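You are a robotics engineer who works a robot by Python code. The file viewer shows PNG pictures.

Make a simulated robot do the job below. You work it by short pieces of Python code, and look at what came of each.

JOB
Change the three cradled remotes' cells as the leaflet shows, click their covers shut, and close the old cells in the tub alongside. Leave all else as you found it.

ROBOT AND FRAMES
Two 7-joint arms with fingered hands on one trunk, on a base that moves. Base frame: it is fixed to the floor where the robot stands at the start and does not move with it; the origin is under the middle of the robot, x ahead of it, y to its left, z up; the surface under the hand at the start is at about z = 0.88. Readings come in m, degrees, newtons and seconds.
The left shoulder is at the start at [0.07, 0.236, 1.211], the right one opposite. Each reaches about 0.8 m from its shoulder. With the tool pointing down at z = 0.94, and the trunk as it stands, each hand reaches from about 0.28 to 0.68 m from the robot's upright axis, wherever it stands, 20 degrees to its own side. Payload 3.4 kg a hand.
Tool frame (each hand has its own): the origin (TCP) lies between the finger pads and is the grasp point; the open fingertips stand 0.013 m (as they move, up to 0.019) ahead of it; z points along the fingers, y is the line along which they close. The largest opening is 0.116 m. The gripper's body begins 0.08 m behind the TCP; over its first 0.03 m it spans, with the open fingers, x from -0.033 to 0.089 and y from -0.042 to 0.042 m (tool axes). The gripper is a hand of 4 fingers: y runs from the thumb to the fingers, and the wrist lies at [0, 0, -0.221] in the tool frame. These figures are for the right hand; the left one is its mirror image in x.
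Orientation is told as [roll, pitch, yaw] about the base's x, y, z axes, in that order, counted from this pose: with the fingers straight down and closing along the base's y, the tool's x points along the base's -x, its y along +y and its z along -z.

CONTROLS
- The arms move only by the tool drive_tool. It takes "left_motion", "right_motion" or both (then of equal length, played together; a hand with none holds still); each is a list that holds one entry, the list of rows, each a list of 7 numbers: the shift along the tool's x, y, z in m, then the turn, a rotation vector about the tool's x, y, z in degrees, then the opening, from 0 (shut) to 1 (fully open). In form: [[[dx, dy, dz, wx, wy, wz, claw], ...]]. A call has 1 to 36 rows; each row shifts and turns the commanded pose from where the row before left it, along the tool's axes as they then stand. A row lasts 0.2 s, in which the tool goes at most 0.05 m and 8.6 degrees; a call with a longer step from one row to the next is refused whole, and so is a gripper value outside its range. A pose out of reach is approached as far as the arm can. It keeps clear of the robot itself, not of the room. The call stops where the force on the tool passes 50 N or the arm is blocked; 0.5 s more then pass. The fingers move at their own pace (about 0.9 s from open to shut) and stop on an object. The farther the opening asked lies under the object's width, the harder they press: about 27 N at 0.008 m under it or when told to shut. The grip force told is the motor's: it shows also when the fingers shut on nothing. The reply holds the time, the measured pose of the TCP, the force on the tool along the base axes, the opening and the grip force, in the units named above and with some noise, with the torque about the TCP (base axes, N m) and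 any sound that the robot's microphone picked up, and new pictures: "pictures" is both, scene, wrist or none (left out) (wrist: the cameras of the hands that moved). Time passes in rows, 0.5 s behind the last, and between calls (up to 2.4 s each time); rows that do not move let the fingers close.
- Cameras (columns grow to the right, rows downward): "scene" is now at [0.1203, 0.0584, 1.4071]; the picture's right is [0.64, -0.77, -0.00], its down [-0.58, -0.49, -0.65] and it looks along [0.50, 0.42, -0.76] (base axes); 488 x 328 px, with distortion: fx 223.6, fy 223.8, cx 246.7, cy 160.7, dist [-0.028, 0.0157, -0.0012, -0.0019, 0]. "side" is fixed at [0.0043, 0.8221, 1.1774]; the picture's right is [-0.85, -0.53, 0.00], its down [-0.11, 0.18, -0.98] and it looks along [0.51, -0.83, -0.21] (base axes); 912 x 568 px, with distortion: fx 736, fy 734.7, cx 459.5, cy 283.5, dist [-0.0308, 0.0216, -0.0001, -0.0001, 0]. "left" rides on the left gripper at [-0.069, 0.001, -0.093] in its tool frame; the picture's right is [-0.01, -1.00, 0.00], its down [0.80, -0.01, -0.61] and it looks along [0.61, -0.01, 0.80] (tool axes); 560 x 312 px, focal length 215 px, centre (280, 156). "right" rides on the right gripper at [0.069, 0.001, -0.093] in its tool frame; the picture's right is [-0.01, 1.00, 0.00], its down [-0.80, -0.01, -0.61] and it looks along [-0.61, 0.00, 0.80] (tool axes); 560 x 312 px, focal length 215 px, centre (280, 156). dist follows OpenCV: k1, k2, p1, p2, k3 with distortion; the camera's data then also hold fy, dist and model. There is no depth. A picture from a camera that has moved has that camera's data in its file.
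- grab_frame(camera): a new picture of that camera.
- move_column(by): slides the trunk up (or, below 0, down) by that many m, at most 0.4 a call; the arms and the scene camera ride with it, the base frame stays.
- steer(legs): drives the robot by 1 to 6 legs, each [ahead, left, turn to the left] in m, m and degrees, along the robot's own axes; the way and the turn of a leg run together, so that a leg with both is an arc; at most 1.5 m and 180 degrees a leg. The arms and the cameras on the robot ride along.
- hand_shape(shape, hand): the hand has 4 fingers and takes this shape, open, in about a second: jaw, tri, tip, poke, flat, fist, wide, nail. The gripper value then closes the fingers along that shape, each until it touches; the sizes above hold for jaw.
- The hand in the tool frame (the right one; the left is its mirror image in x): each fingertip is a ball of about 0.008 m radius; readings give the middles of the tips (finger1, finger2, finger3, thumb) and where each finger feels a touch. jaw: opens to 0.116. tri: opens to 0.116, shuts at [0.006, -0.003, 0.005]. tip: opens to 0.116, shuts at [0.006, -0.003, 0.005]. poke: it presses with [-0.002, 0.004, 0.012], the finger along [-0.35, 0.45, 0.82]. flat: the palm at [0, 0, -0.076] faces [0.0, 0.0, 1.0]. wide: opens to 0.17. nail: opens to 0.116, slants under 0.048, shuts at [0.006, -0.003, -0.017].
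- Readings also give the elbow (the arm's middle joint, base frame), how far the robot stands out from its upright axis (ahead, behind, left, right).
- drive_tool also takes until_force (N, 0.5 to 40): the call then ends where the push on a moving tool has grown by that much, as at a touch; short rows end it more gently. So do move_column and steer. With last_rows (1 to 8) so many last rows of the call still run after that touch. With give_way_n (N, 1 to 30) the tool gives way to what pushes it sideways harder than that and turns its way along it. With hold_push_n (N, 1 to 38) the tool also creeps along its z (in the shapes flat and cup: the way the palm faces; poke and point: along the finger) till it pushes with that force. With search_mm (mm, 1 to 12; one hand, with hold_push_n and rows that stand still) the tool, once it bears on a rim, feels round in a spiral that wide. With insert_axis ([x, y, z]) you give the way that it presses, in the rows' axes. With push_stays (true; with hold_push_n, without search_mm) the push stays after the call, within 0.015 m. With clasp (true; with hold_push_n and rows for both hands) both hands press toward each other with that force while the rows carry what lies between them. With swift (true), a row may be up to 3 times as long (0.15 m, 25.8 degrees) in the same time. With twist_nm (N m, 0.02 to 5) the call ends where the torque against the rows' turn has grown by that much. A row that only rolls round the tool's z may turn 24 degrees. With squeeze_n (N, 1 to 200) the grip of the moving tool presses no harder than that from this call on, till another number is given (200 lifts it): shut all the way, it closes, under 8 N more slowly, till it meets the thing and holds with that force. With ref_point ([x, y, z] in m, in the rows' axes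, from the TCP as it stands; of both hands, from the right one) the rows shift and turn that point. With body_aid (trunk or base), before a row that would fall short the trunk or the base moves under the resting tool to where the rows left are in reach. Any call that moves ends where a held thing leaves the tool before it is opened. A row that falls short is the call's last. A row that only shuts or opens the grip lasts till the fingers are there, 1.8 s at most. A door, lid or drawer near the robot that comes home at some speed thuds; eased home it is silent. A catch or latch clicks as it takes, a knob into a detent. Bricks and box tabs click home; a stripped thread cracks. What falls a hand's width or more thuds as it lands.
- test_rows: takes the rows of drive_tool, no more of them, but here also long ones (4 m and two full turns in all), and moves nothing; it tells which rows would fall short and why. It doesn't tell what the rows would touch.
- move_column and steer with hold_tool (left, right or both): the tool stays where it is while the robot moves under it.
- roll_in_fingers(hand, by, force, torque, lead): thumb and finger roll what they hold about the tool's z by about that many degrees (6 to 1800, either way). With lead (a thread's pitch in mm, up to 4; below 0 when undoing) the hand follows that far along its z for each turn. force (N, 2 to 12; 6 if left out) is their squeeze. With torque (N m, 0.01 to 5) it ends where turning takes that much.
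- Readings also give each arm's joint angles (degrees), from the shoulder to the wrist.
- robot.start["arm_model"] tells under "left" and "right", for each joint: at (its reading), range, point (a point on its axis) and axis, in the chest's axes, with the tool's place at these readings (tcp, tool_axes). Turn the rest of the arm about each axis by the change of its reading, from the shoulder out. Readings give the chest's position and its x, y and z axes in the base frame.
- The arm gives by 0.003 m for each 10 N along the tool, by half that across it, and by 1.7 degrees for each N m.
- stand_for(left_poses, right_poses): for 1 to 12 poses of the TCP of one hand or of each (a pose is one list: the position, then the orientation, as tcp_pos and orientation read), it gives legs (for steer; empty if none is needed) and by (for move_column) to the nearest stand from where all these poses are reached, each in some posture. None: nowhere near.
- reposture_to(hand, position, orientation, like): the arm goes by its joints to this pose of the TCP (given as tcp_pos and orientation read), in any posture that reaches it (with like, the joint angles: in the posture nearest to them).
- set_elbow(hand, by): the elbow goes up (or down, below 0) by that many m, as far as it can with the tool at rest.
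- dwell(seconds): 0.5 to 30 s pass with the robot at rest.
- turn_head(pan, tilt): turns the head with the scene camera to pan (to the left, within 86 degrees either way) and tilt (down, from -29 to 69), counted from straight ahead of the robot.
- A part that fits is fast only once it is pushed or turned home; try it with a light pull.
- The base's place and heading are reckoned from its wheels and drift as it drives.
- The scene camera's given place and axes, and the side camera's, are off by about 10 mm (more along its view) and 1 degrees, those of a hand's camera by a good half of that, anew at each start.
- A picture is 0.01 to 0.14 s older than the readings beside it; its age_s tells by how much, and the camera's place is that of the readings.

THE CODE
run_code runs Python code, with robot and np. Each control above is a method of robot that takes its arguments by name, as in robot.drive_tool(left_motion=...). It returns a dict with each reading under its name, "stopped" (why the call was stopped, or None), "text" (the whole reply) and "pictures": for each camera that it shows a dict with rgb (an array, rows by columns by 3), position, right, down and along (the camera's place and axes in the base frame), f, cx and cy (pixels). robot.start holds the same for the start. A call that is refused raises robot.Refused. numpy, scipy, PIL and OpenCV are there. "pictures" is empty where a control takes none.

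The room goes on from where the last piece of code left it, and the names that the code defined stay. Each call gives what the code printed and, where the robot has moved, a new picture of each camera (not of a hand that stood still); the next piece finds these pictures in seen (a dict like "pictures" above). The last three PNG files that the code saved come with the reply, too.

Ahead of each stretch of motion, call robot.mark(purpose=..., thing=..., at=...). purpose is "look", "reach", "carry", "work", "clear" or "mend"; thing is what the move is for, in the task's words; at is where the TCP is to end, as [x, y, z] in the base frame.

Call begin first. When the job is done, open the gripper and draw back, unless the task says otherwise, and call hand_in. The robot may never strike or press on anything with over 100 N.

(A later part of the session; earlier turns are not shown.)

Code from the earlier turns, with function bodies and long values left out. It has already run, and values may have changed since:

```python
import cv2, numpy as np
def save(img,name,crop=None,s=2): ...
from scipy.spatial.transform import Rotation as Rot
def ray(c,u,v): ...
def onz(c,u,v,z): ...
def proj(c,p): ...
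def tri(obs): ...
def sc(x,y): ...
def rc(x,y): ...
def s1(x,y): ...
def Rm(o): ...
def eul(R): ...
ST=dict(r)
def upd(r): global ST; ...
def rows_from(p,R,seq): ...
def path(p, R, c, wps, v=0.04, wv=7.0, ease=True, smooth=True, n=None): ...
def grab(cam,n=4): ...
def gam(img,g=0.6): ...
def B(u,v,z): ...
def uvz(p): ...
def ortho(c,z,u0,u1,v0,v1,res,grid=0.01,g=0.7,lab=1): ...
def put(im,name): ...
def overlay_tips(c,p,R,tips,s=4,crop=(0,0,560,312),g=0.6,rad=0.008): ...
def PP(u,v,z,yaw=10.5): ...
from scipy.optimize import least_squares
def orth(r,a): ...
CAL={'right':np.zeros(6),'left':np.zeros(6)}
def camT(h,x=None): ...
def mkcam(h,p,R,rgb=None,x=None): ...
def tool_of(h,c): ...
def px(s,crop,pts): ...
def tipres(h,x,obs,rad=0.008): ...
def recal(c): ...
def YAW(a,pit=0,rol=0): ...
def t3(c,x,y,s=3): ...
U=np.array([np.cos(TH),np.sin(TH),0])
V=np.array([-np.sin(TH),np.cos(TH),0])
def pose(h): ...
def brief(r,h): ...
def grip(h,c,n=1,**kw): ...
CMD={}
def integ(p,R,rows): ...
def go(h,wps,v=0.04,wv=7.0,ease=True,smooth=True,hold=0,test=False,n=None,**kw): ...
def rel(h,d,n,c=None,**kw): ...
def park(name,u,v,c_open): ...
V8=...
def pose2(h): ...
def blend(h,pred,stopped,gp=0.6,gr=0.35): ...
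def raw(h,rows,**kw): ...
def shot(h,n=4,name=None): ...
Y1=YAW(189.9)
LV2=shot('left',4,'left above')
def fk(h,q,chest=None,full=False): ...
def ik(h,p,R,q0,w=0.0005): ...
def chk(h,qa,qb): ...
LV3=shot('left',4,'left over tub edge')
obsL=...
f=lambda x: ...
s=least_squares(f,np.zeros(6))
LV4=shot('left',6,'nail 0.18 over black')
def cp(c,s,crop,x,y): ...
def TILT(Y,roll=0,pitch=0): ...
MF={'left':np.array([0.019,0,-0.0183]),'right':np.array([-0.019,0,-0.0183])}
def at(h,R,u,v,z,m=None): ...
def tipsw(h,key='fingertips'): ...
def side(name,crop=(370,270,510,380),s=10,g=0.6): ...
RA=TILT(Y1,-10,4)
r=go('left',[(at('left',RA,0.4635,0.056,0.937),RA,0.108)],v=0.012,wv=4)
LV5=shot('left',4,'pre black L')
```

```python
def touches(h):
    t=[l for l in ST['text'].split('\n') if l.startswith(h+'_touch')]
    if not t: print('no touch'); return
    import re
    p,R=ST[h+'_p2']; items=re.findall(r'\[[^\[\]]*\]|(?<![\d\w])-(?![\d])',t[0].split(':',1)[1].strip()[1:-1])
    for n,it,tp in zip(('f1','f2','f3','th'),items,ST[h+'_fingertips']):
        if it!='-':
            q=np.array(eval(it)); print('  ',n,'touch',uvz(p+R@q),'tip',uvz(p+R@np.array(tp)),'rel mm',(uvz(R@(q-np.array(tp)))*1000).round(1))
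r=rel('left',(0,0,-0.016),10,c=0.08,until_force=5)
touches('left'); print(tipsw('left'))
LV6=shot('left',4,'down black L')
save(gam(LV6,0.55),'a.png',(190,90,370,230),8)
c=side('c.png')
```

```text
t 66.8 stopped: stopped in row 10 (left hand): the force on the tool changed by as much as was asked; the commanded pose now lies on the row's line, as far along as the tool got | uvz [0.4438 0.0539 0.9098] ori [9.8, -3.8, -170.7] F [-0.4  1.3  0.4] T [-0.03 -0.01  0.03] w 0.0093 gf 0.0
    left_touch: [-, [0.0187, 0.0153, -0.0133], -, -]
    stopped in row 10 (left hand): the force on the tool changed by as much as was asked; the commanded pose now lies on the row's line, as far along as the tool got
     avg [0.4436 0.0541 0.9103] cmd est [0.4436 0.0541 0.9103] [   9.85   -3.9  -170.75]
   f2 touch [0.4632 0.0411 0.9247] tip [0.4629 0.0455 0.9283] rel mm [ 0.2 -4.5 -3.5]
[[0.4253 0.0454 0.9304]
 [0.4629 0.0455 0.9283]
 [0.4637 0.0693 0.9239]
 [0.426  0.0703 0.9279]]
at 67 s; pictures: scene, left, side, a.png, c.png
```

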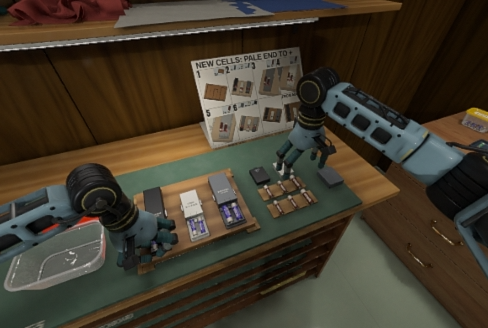

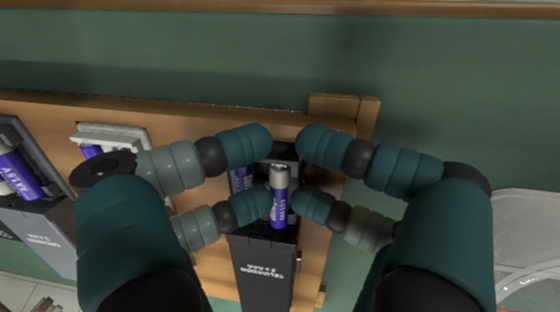

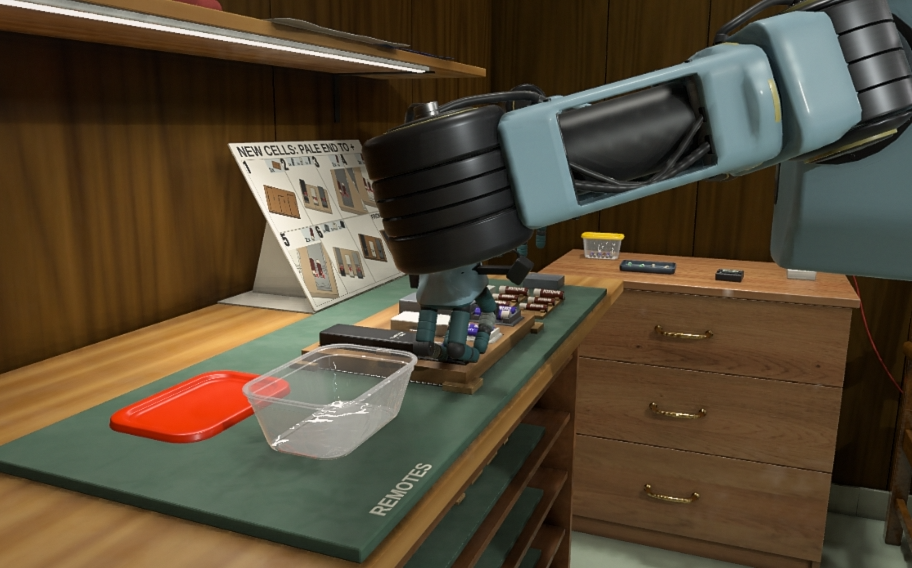

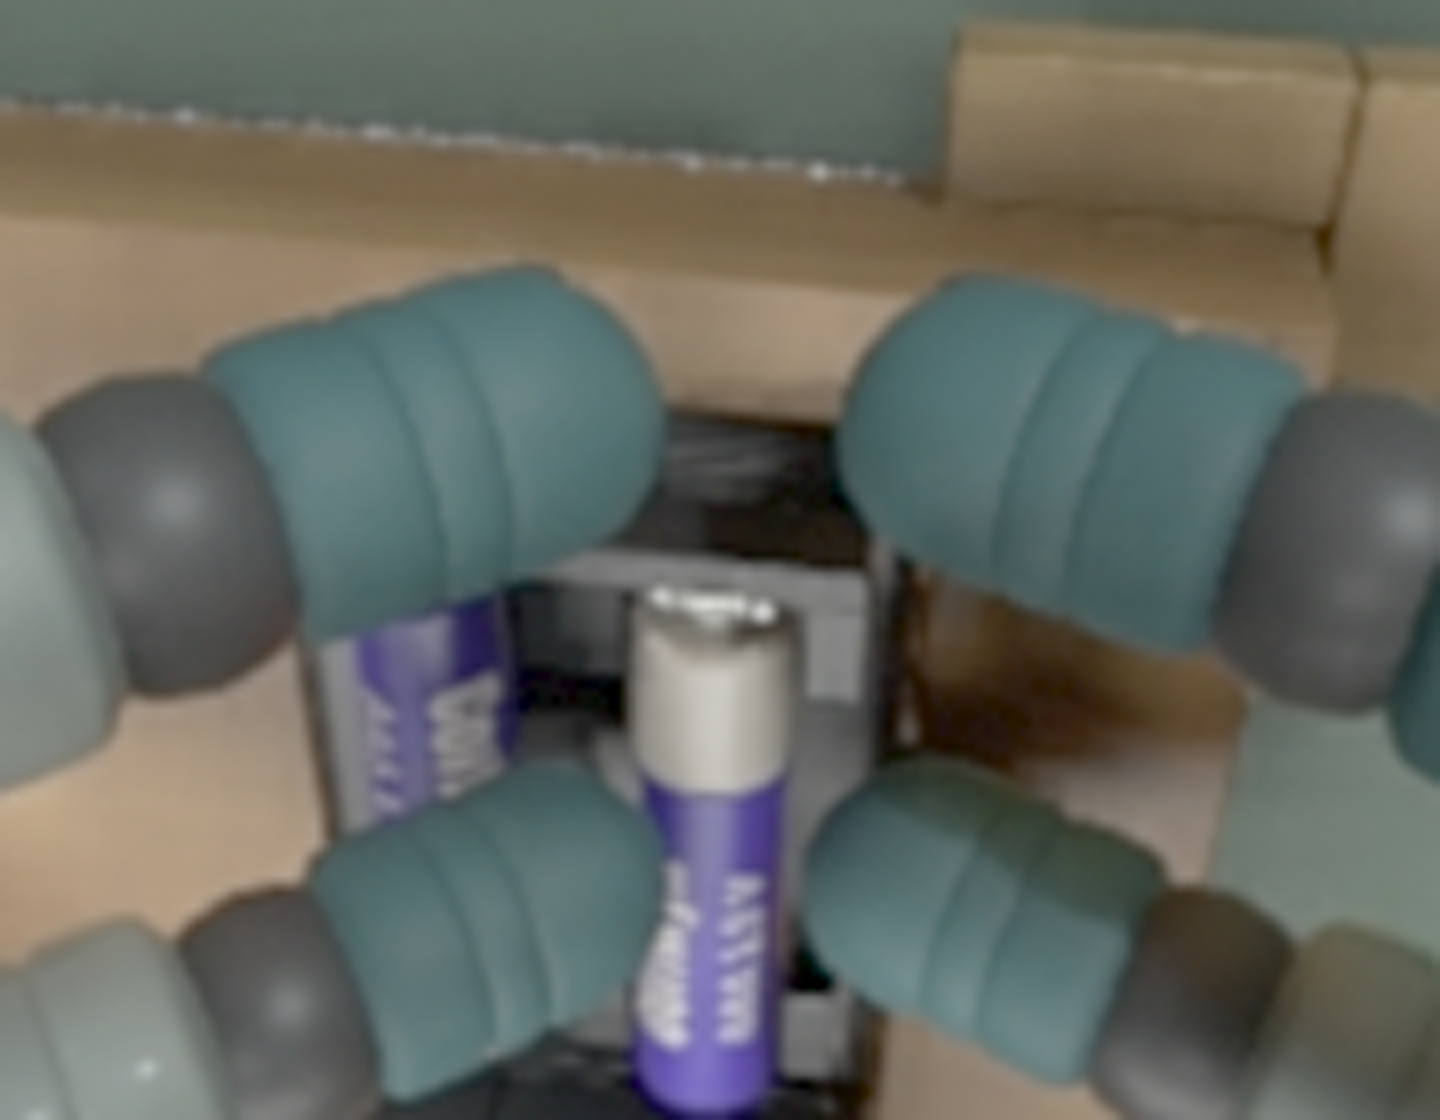

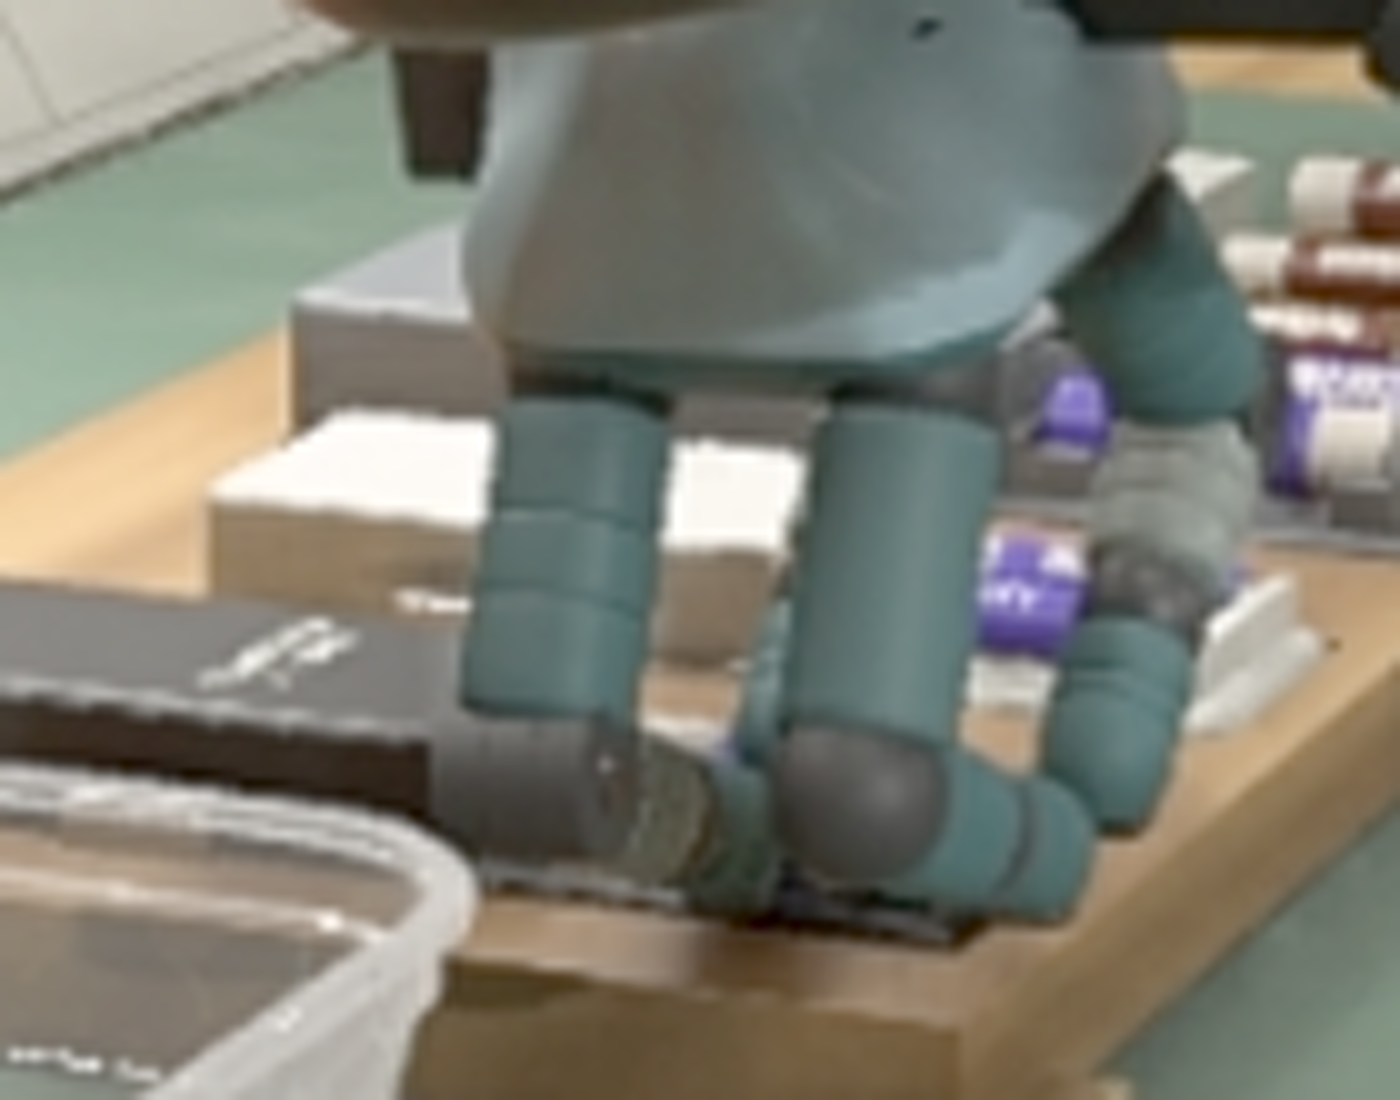

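```python
robot.mark(purpose='work',thing='old cell, black remote left',at=at('left',RA,0.4635,0.056,0.95).tolist())
p,R=CMD['left']; s=R.T@B(0,-0.001,-0.0005)
r=raw('left',[[*s,0,0,0,0.0],[0,0,0,0,0,0,0.0],[0,0,0,0,0,0,0.0]],squeeze_n=14)
touches('left'); print(tipsw('left'))
LV7=shot('left',4,'pinched black L')
save(gam(LV7,0.55),'a.png',(190,90,370,230),8)
```

```text
t 68.0 stopped: None | uvz [0.4434 0.0531 0.9103] ori [9.8, -3.8, -170.6] F [1.  3.3 2.2] T [-0.02 -0.06  0.06] w 0.0004 gf 4.5
    left_touch: [-, [0.0184, 0.0053, -0.0146], [0.0193, -0.0031, -0.0151], -]
     avg [0.4433 0.053  0.9108] cmd est [0.4436 0.0531 0.9098] [   9.85   -3.9  -170.75]
   f2 touch [0.4626 0.0501 0.9248] tip [0.4633 0.0459 0.9292] rel mm [-0.7  4.2 -4.4]
   f3 touch [0.4635 0.0585 0.9238] tip [0.4633 0.0639 0.9256] rel mm [ 0.2 -5.5 -1.8]
[[0.4253 0.0511 0.9309]
 [0.4633 0.0459 0.9292]
 [0.4633 0.0639 0.9256]
 [0.4257 0.0637 0.9282]]
at 68 s; pictures: scene, left, side, a.png
```

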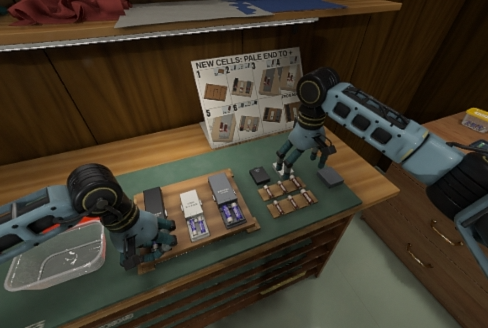

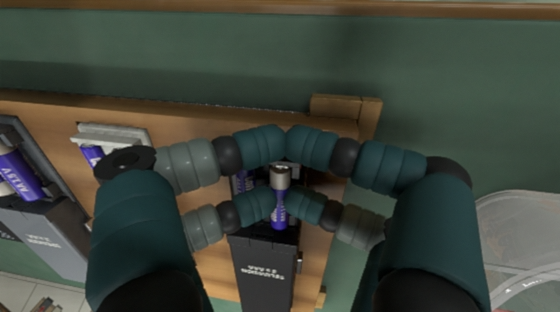

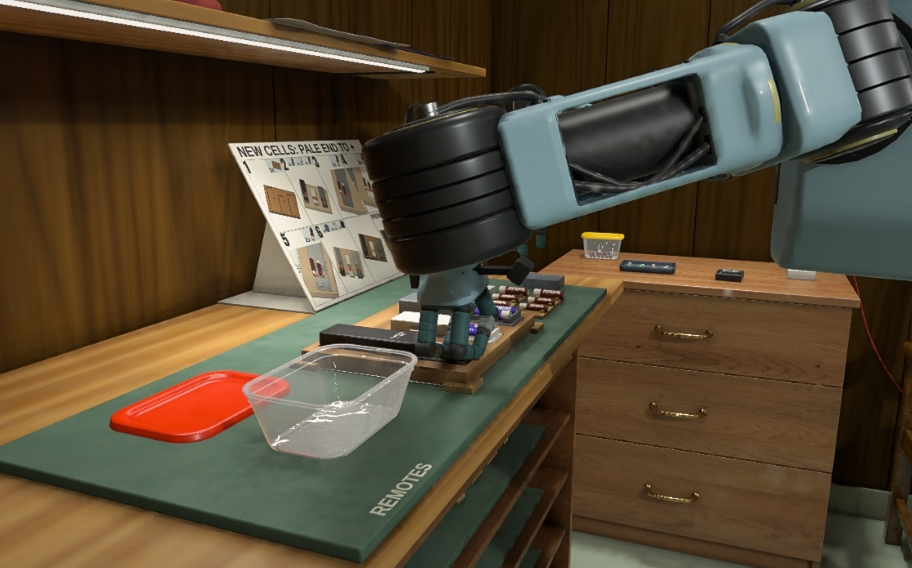

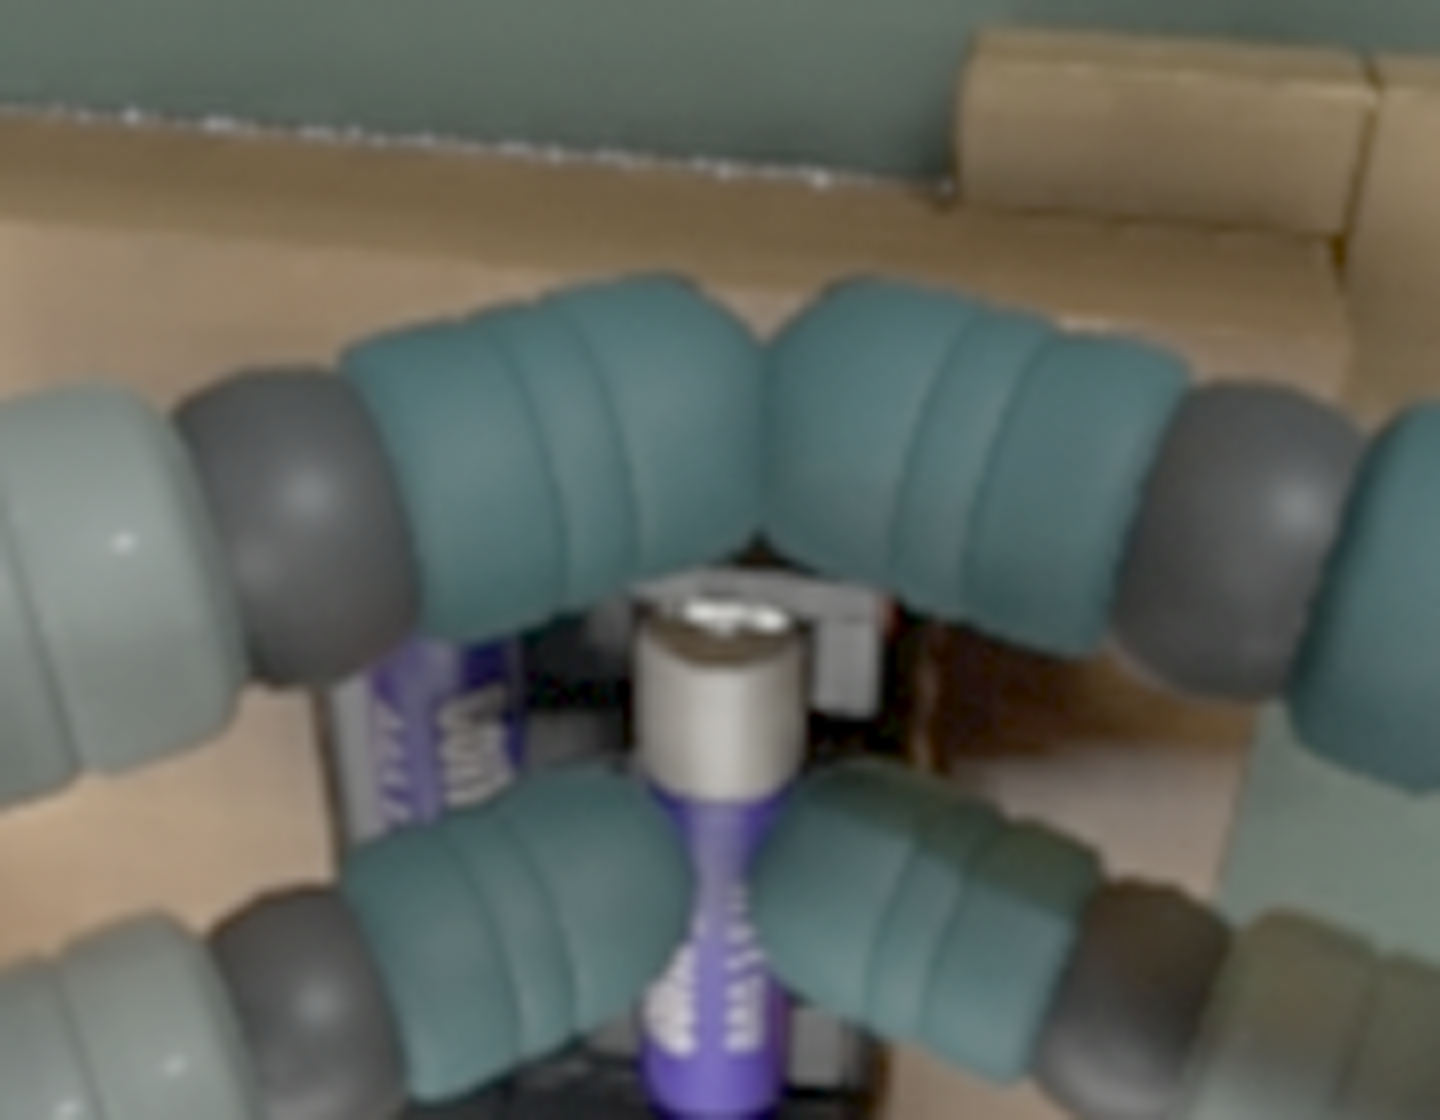

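```python
r=rel('left',(0,0.0005,0.003),3)
touches('left'); print(tipsw('left'))
LV8=shot('left',4,'lift black L')
save(gam(LV8,0.55),'a.png',(190,90,370,230),8)
```

```text
t 69.0 stopped: None | uvz [0.4435 0.0535 0.9118] ori [9.7, -3.8, -170.7] F [-0.1  3.1  0.3] T [-0.01 -0.01  0.05] w 0.0 gf 5.0
    left_touch: [-, [0.0193, 0.0054, -0.0119], [0.0186, -0.0032, -0.0119], -]
     avg [0.4432 0.0543 0.9121] cmd est [0.4436 0.0536 0.9128] [   9.85   -3.9  -170.75]
   f2 touch [0.4632 0.0508 0.9234] tip [0.4637 0.0475 0.9308] rel mm [-0.5  3.3 -7.4]
   f3 touch [0.4625 0.0593 0.922 ] tip [0.4633 0.064  0.9272] rel mm [-0.8 -4.7 -5.3]
[[0.4252 0.0525 0.9322]
 [0.4637 0.0475 0.9308]
 [0.4633 0.064  0.9272]
 [0.4256 0.065  0.9296]]
at 69 s; pictures: scene, side, a.png
```

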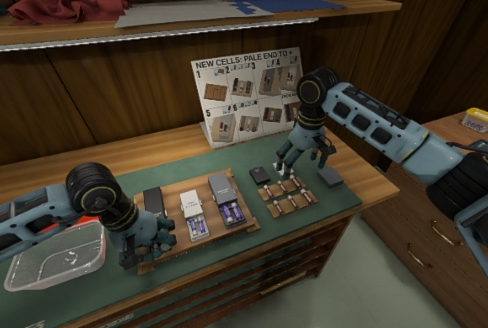

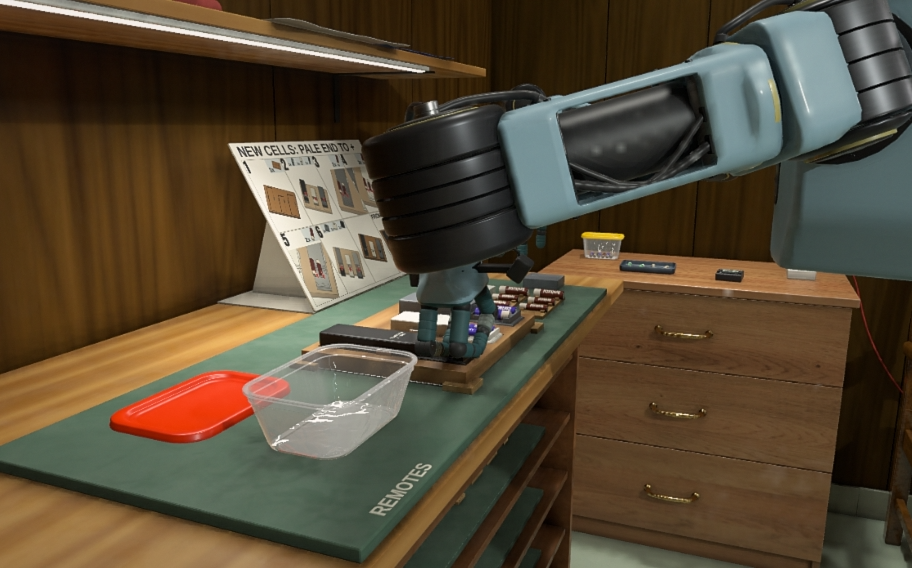

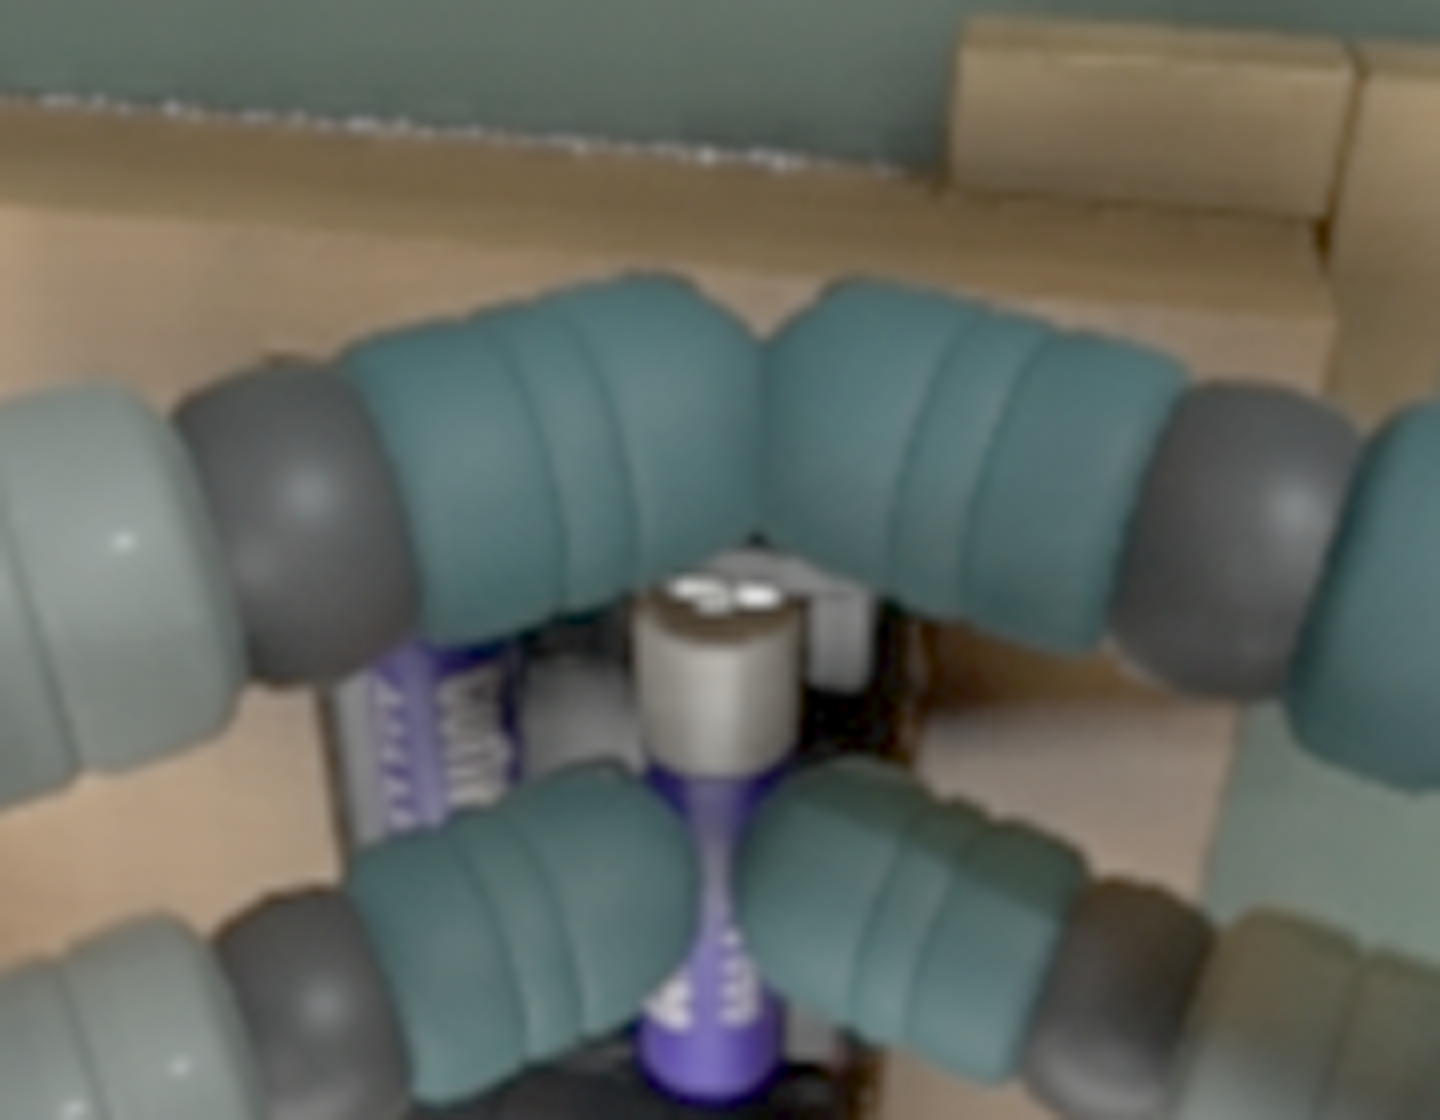

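```python
RA=TILT(Y1,0,4); MF['left']=np.array([0.019,0,-0.0175])
robot.mark(purpose='mend',thing='old cell, black remote left',at=at('left',RA,0.4635,0.0566,0.9235).tolist())
r=go('left',[(at('left',RA,0.4635,0.0566,0.931),RA,0.08)],wv=4,n=3,ease=False)
print(tipsw('left'))
r=go('left',[(at('left',RA,0.4635,0.0566,0.9225),RA,0.08)],n=4,ease=False,hold=2)
touches('left'); print(tipsw('left'))
c=shot('left',4,'pressed black L')
save(gam(c,0.55),'a.png',(190,90,370,230),8)
```

```text
t 70.7 stopped: None | uvz [0.4434 0.056  0.9137] ori [0.2, -4.1, -170.2] F [-0.5  0.2  1. ] T [-0.02 -0.03 -0.01] w 0.0094 gf 0.1
    left_touch: [-, [0.0186, 0.0186, -0.0123], -, -]
     avg [0.4433 0.0559 0.9143] cmd est [0.4433 0.0563 0.9147] [   0.06   -4.04 -170.12]
[[0.4256 0.0432 0.9327]
 [0.4644 0.0442 0.9306]
 [0.4633 0.069  0.93  ]
 [0.4252 0.069  0.932 ]]
t 72.5 stopped: None | uvz [0.4432 0.0563 0.9107] ori [0.7, -3.4, -170.2] F [-0.8  1.7 13.1] T [-0.24 -0.26  0.01] w 0.0095 gf 0.0
    left_touch: [-, [0.0197, 0.0177, -0.0153], -, -]
     avg [0.4428 0.0564 0.9107] cmd est [0.4433 0.0566 0.9064] [   0.    -4.  -170.1]
   f2 touch [0.4634 0.0388 0.925 ] tip [0.4633 0.0455 0.9288] rel mm [ 0.1 -6.6 -3.8]
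[[0.4249 0.0439 0.929 ]
 [0.4633 0.0455 0.9288]
 [0.4626 0.0697 0.9264]
 [0.4245 0.0697 0.9281]]
at 73 s; pictures: scene, left, side, a.png
```

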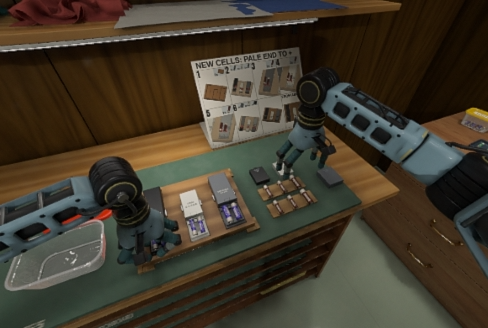

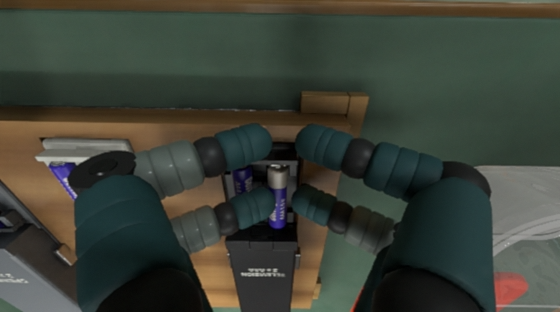

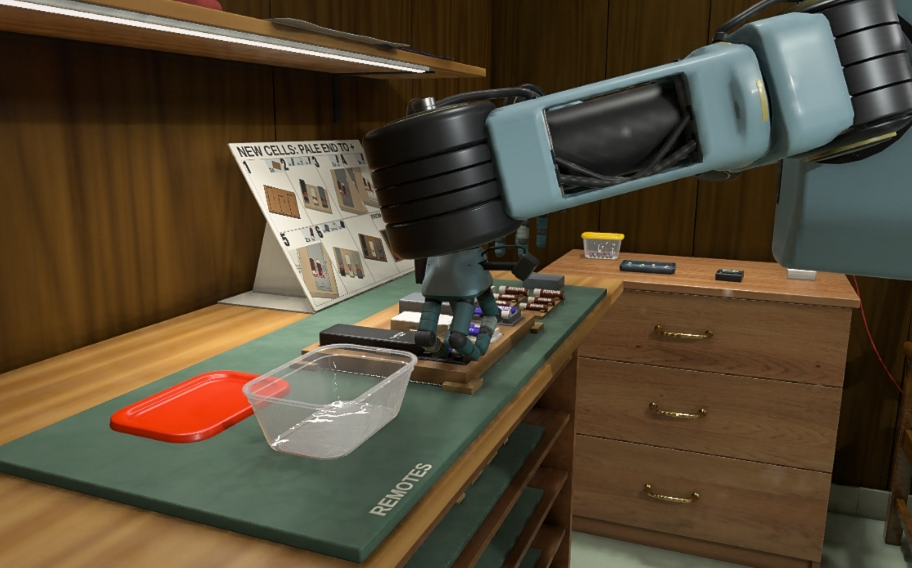

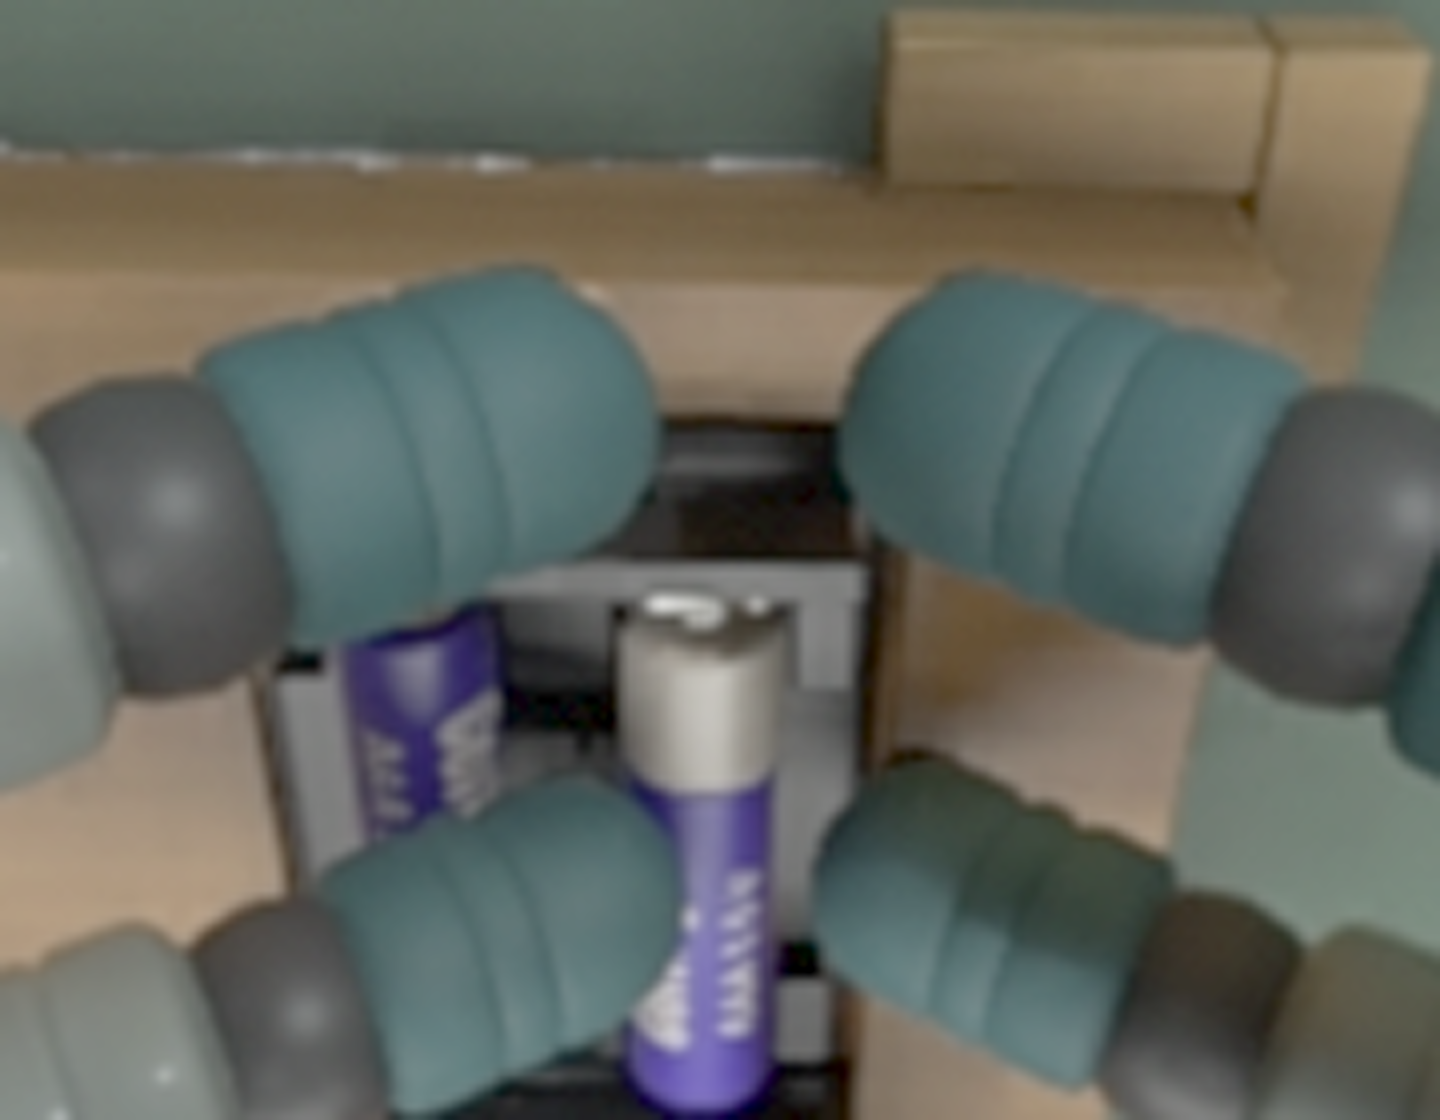

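```python
RA=TILT(Y1,-10,4)
r=go('left',[(at('left',RA,0.4635,0.0555,0.9203),RA,0.05)],n=4,ease=False,hold=2)
touches('left'); print(tipsw('left'))
r=grip('left',0.0,n=3,squeeze_n=22)
touches('left'); print(tipsw('left'))
c=shot('left',4,'pinched2 black L')
save(gam(c,0.55),'a.png',(190,90,370,230),8)
```

```text
t 74.4 stopped: None | uvz [0.4433 0.0516 0.9073] ori [10.1, -3.1, -171.0] F [ 0.2  1.5 12.7] T [-0.07 -0.27  0.03] w 0.0054 gf 0.0
    left_touch: [-, [0.0193, 0.0093, -0.0154], [0.0217, -0.0062, -0.0127], -]
     avg [0.4426 0.0522 0.9075] cmd est [0.4433 0.0527 0.9044] [  10.02   -3.94 -170.8 ]
   f2 touch [0.4627 0.0454 0.9232] tip [0.4619 0.0469 0.9273] rel mm [ 0.9 -1.5 -4. ]
   f3 touch [0.4651 0.0602 0.9177] tip [0.463  0.0643 0.9229] rel mm [ 2.1 -4.2 -5.2]
[[0.4243 0.0438 0.9269]
 [0.4619 0.0469 0.9273]
 [0.463  0.0643 0.9229]
 [0.4245 0.0662 0.9243]]
t 75.3 stopped: None | uvz [0.4449 0.0527 0.9082] ori [10.1, -3.1, -171.0] F [-1.2  0.7 10.7] T [ 0.02 -0.26  0.02] w 0.0012 gf 5.3
    left_touch: [-, [0.0193, 0.0062, -0.0158], [0.0198, -0.0039, -0.0149], -]
     avg [0.4441 0.0534 0.9074] cmd est [0.4433 0.0527 0.9044] [  10.02   -3.94 -170.8 ]
   f2 touch [0.4643 0.0497 0.9229] tip [0.4647 0.0484 0.9276] rel mm [-0.4  1.3 -4.7]
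   f3 touch [0.4648 0.0595 0.9203] tip [0.4643 0.0647 0.9231] rel mm [ 0.5 -5.2 -2.9]
[[0.4267 0.0513 0.9276]
 [0.4647 0.0484 0.9276]
 [0.4643 0.0647 0.9231]
 [0.4256 0.0632 0.925 ]]
at 75 s; pictures: scene, left, side, a.png
```

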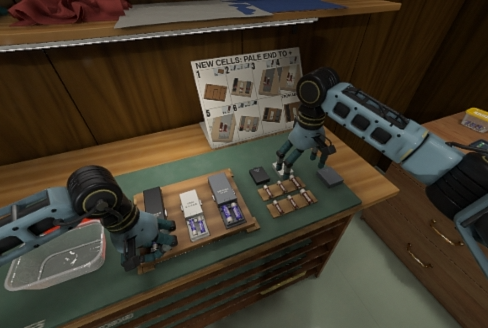

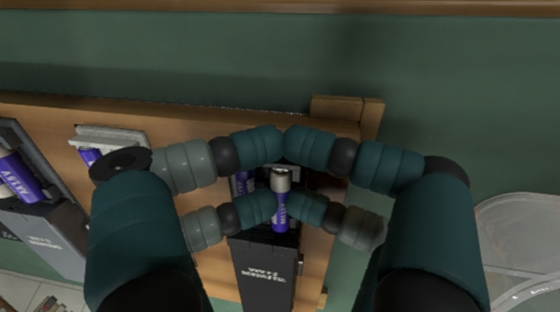

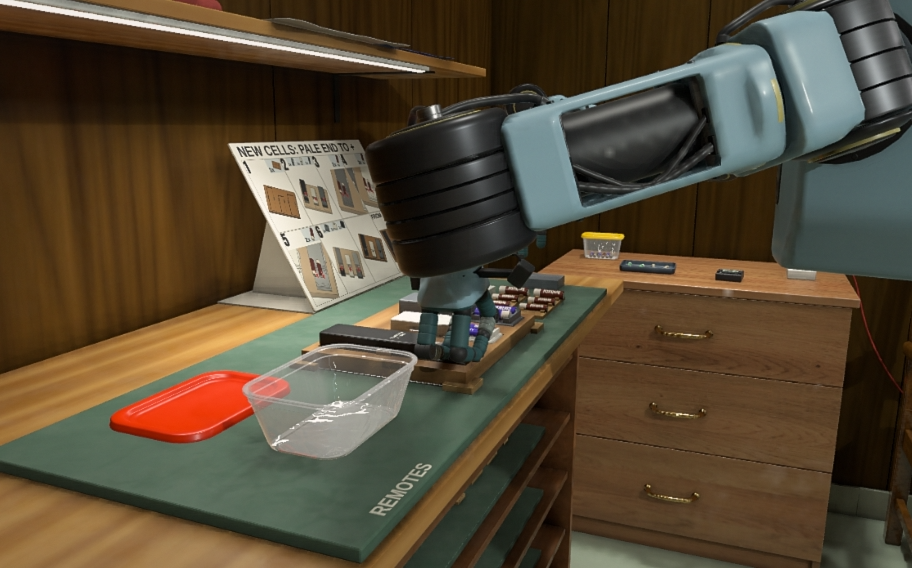

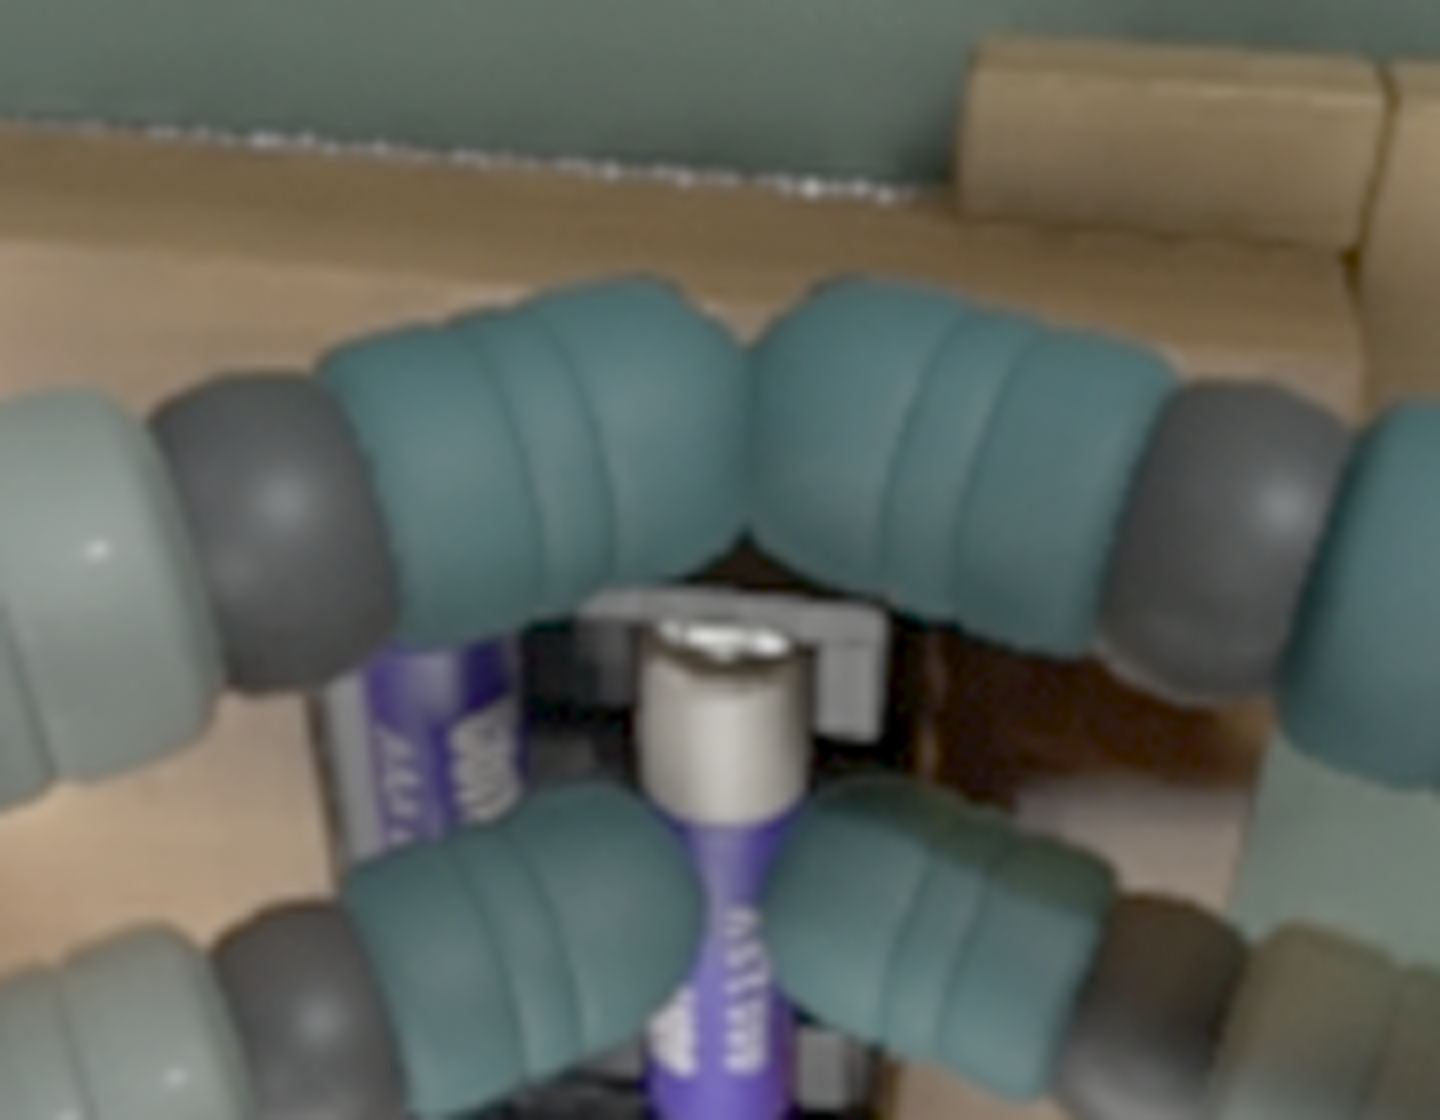

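```python
robot.mark(purpose='work',thing='old cell, black remote left',at=at('left',RA,0.4635,0.056,0.95).tolist())
r=rel('left',(0,0,0.005),4)
touches('left'); print(tipsw('left'))
if 'pop' not in r['text']:
    r=rel('left',(0,0,0.0015),2)
    touches('left'); print(tipsw('left'))
c=shot('left',4,'lift2 black L')
save(gam(c,0.55),'a.png',(190,90,370,230),8)
```

```text
t 76.4 stopped: None | uvz [0.4423 0.0522 0.909 ] ori [10.0, -3.4, -170.9] F [1.8 1.9 3. ] T [-0.03 -0.05  0.02] w 0.0008 gf 5.0
    left_touch: [-, [0.0193, 0.0038, -0.0157], [0.0189, -0.0053, -0.0148], -]
     avg [0.4427 0.0525 0.9092] cmd est [0.4433 0.0527 0.9094] [  10.02   -3.94 -170.8 ]
   f2 touch [0.463  0.0512 0.9241] tip [0.4626 0.0462 0.9276] rel mm [ 0.4  5.  -3.5]
   f3 touch [0.4625 0.06   0.9216] tip [0.4628 0.0655 0.9239] rel mm [-0.2 -5.5 -2.3]
[[0.4249 0.0512 0.931 ]
 [0.4626 0.0462 0.9276]
 [0.4628 0.0655 0.9239]
 [0.4256 0.0629 0.9263]]
t 77.2 stopped: None | uvz [0.4425 0.0518 0.9095] ori [10.1, -3.6, -170.8] F [1.6 1.5 2.3] T [-0.02 -0.03  0.05] w 0.001 gf 5.1
    left_touch: [-, [0.0192, 0.0046, -0.0146], [0.0193, -0.004, -0.0147], -]
     avg [0.4429 0.0529 0.9096] cmd est [0.4433 0.0527 0.9109] [  10.02   -3.94 -170.8 ]
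   f2 touch [0.463  0.0506 0.9235] tip [0.4629 0.0467 0.928 ] rel mm [ 0.2  4.  -4.5]
   f3 touch [0.4632 0.0591 0.9221] tip [0.4636 0.0647 0.9247] rel mm [-0.4 -5.5 -2.6]
[[0.4252 0.0516 0.9314]
 [0.4629 0.0467 0.928 ]
 [0.4636 0.0647 0.9247]
 [0.4258 0.0633 0.9268]]
at 77 s; pictures: scene, side, a.png
```

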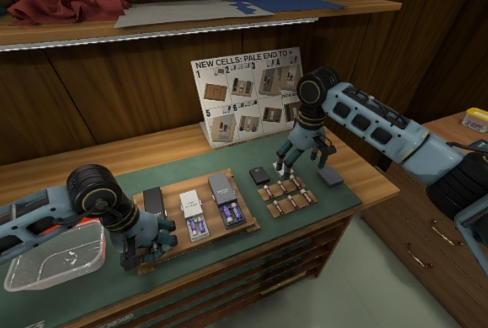

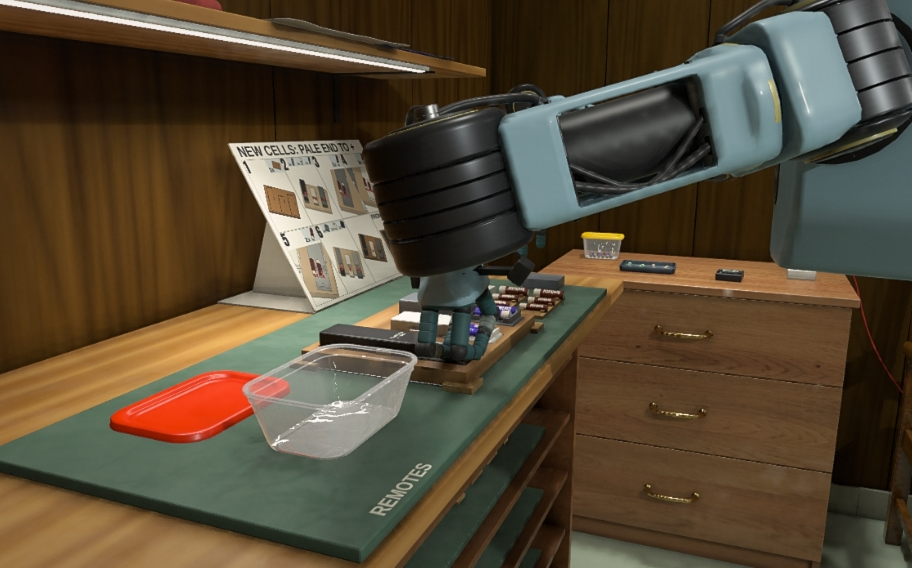

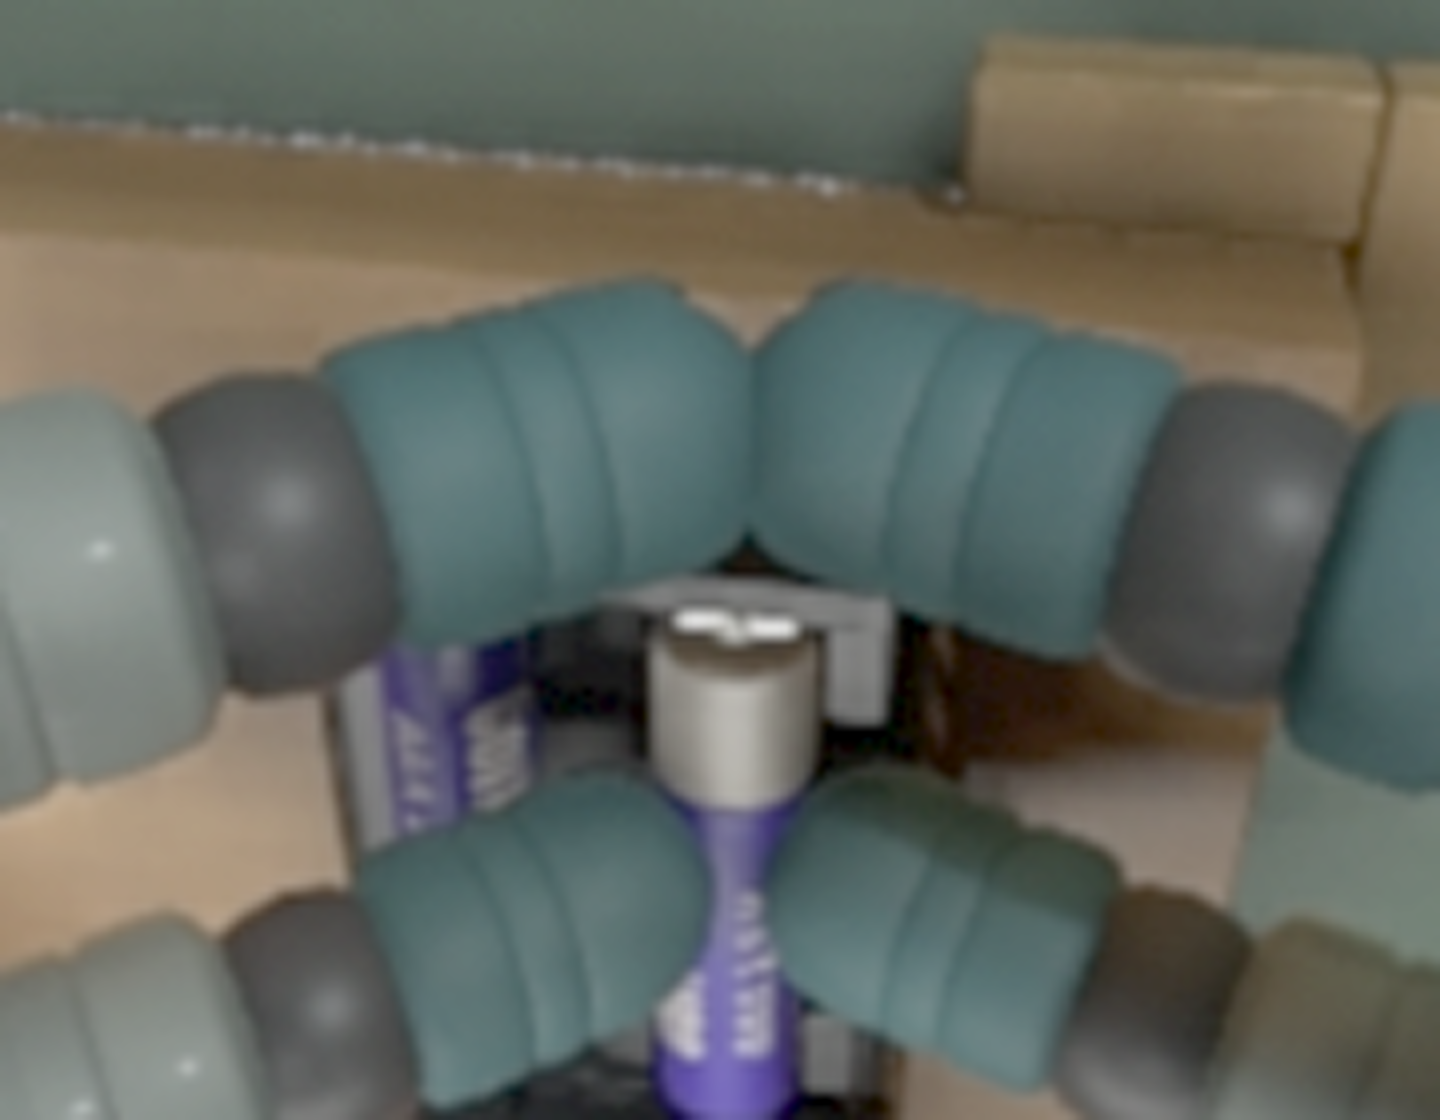

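```python
r=rel('left',(0,0,0.003),1)
touches('left'); print(tipsw('left'))
c=shot('left',4,'lift3 black L')
save(gam(c,0.55),'a.png',(190,90,370,230),8)
```

```text
t 77.7 stopped: None | uvz [0.4439 0.0523 0.9117] ori [10.1, -3.6, -170.8] F [-0.5  0.9  0.4] T [-0.02  0.    0.01] w 0.0007 gf 5.4
    left_touch: [-, [0.019, 0.0041, -0.0114], [0.0211, -0.0051, -0.0124], -]
     avg [0.4426 0.0522 0.9119] cmd est [0.4431 0.0525 0.9131] [  10.01   -3.84 -170.82]
   f2 touch [0.4623 0.0499 0.9226] tip [0.4626 0.047  0.9312] rel mm [-0.3  2.9 -8.6]
   f3 touch [0.4645 0.0591 0.9219] tip [0.4633 0.0639 0.927 ] rel mm [ 1.2 -4.9 -5.1]
[[0.4249 0.0509 0.9338]
 [0.4626 0.047  0.9312]
 [0.4633 0.0639 0.927 ]
 [0.4255 0.0626 0.9291]]
at 78 s; pictures: scene, side, a.png
```

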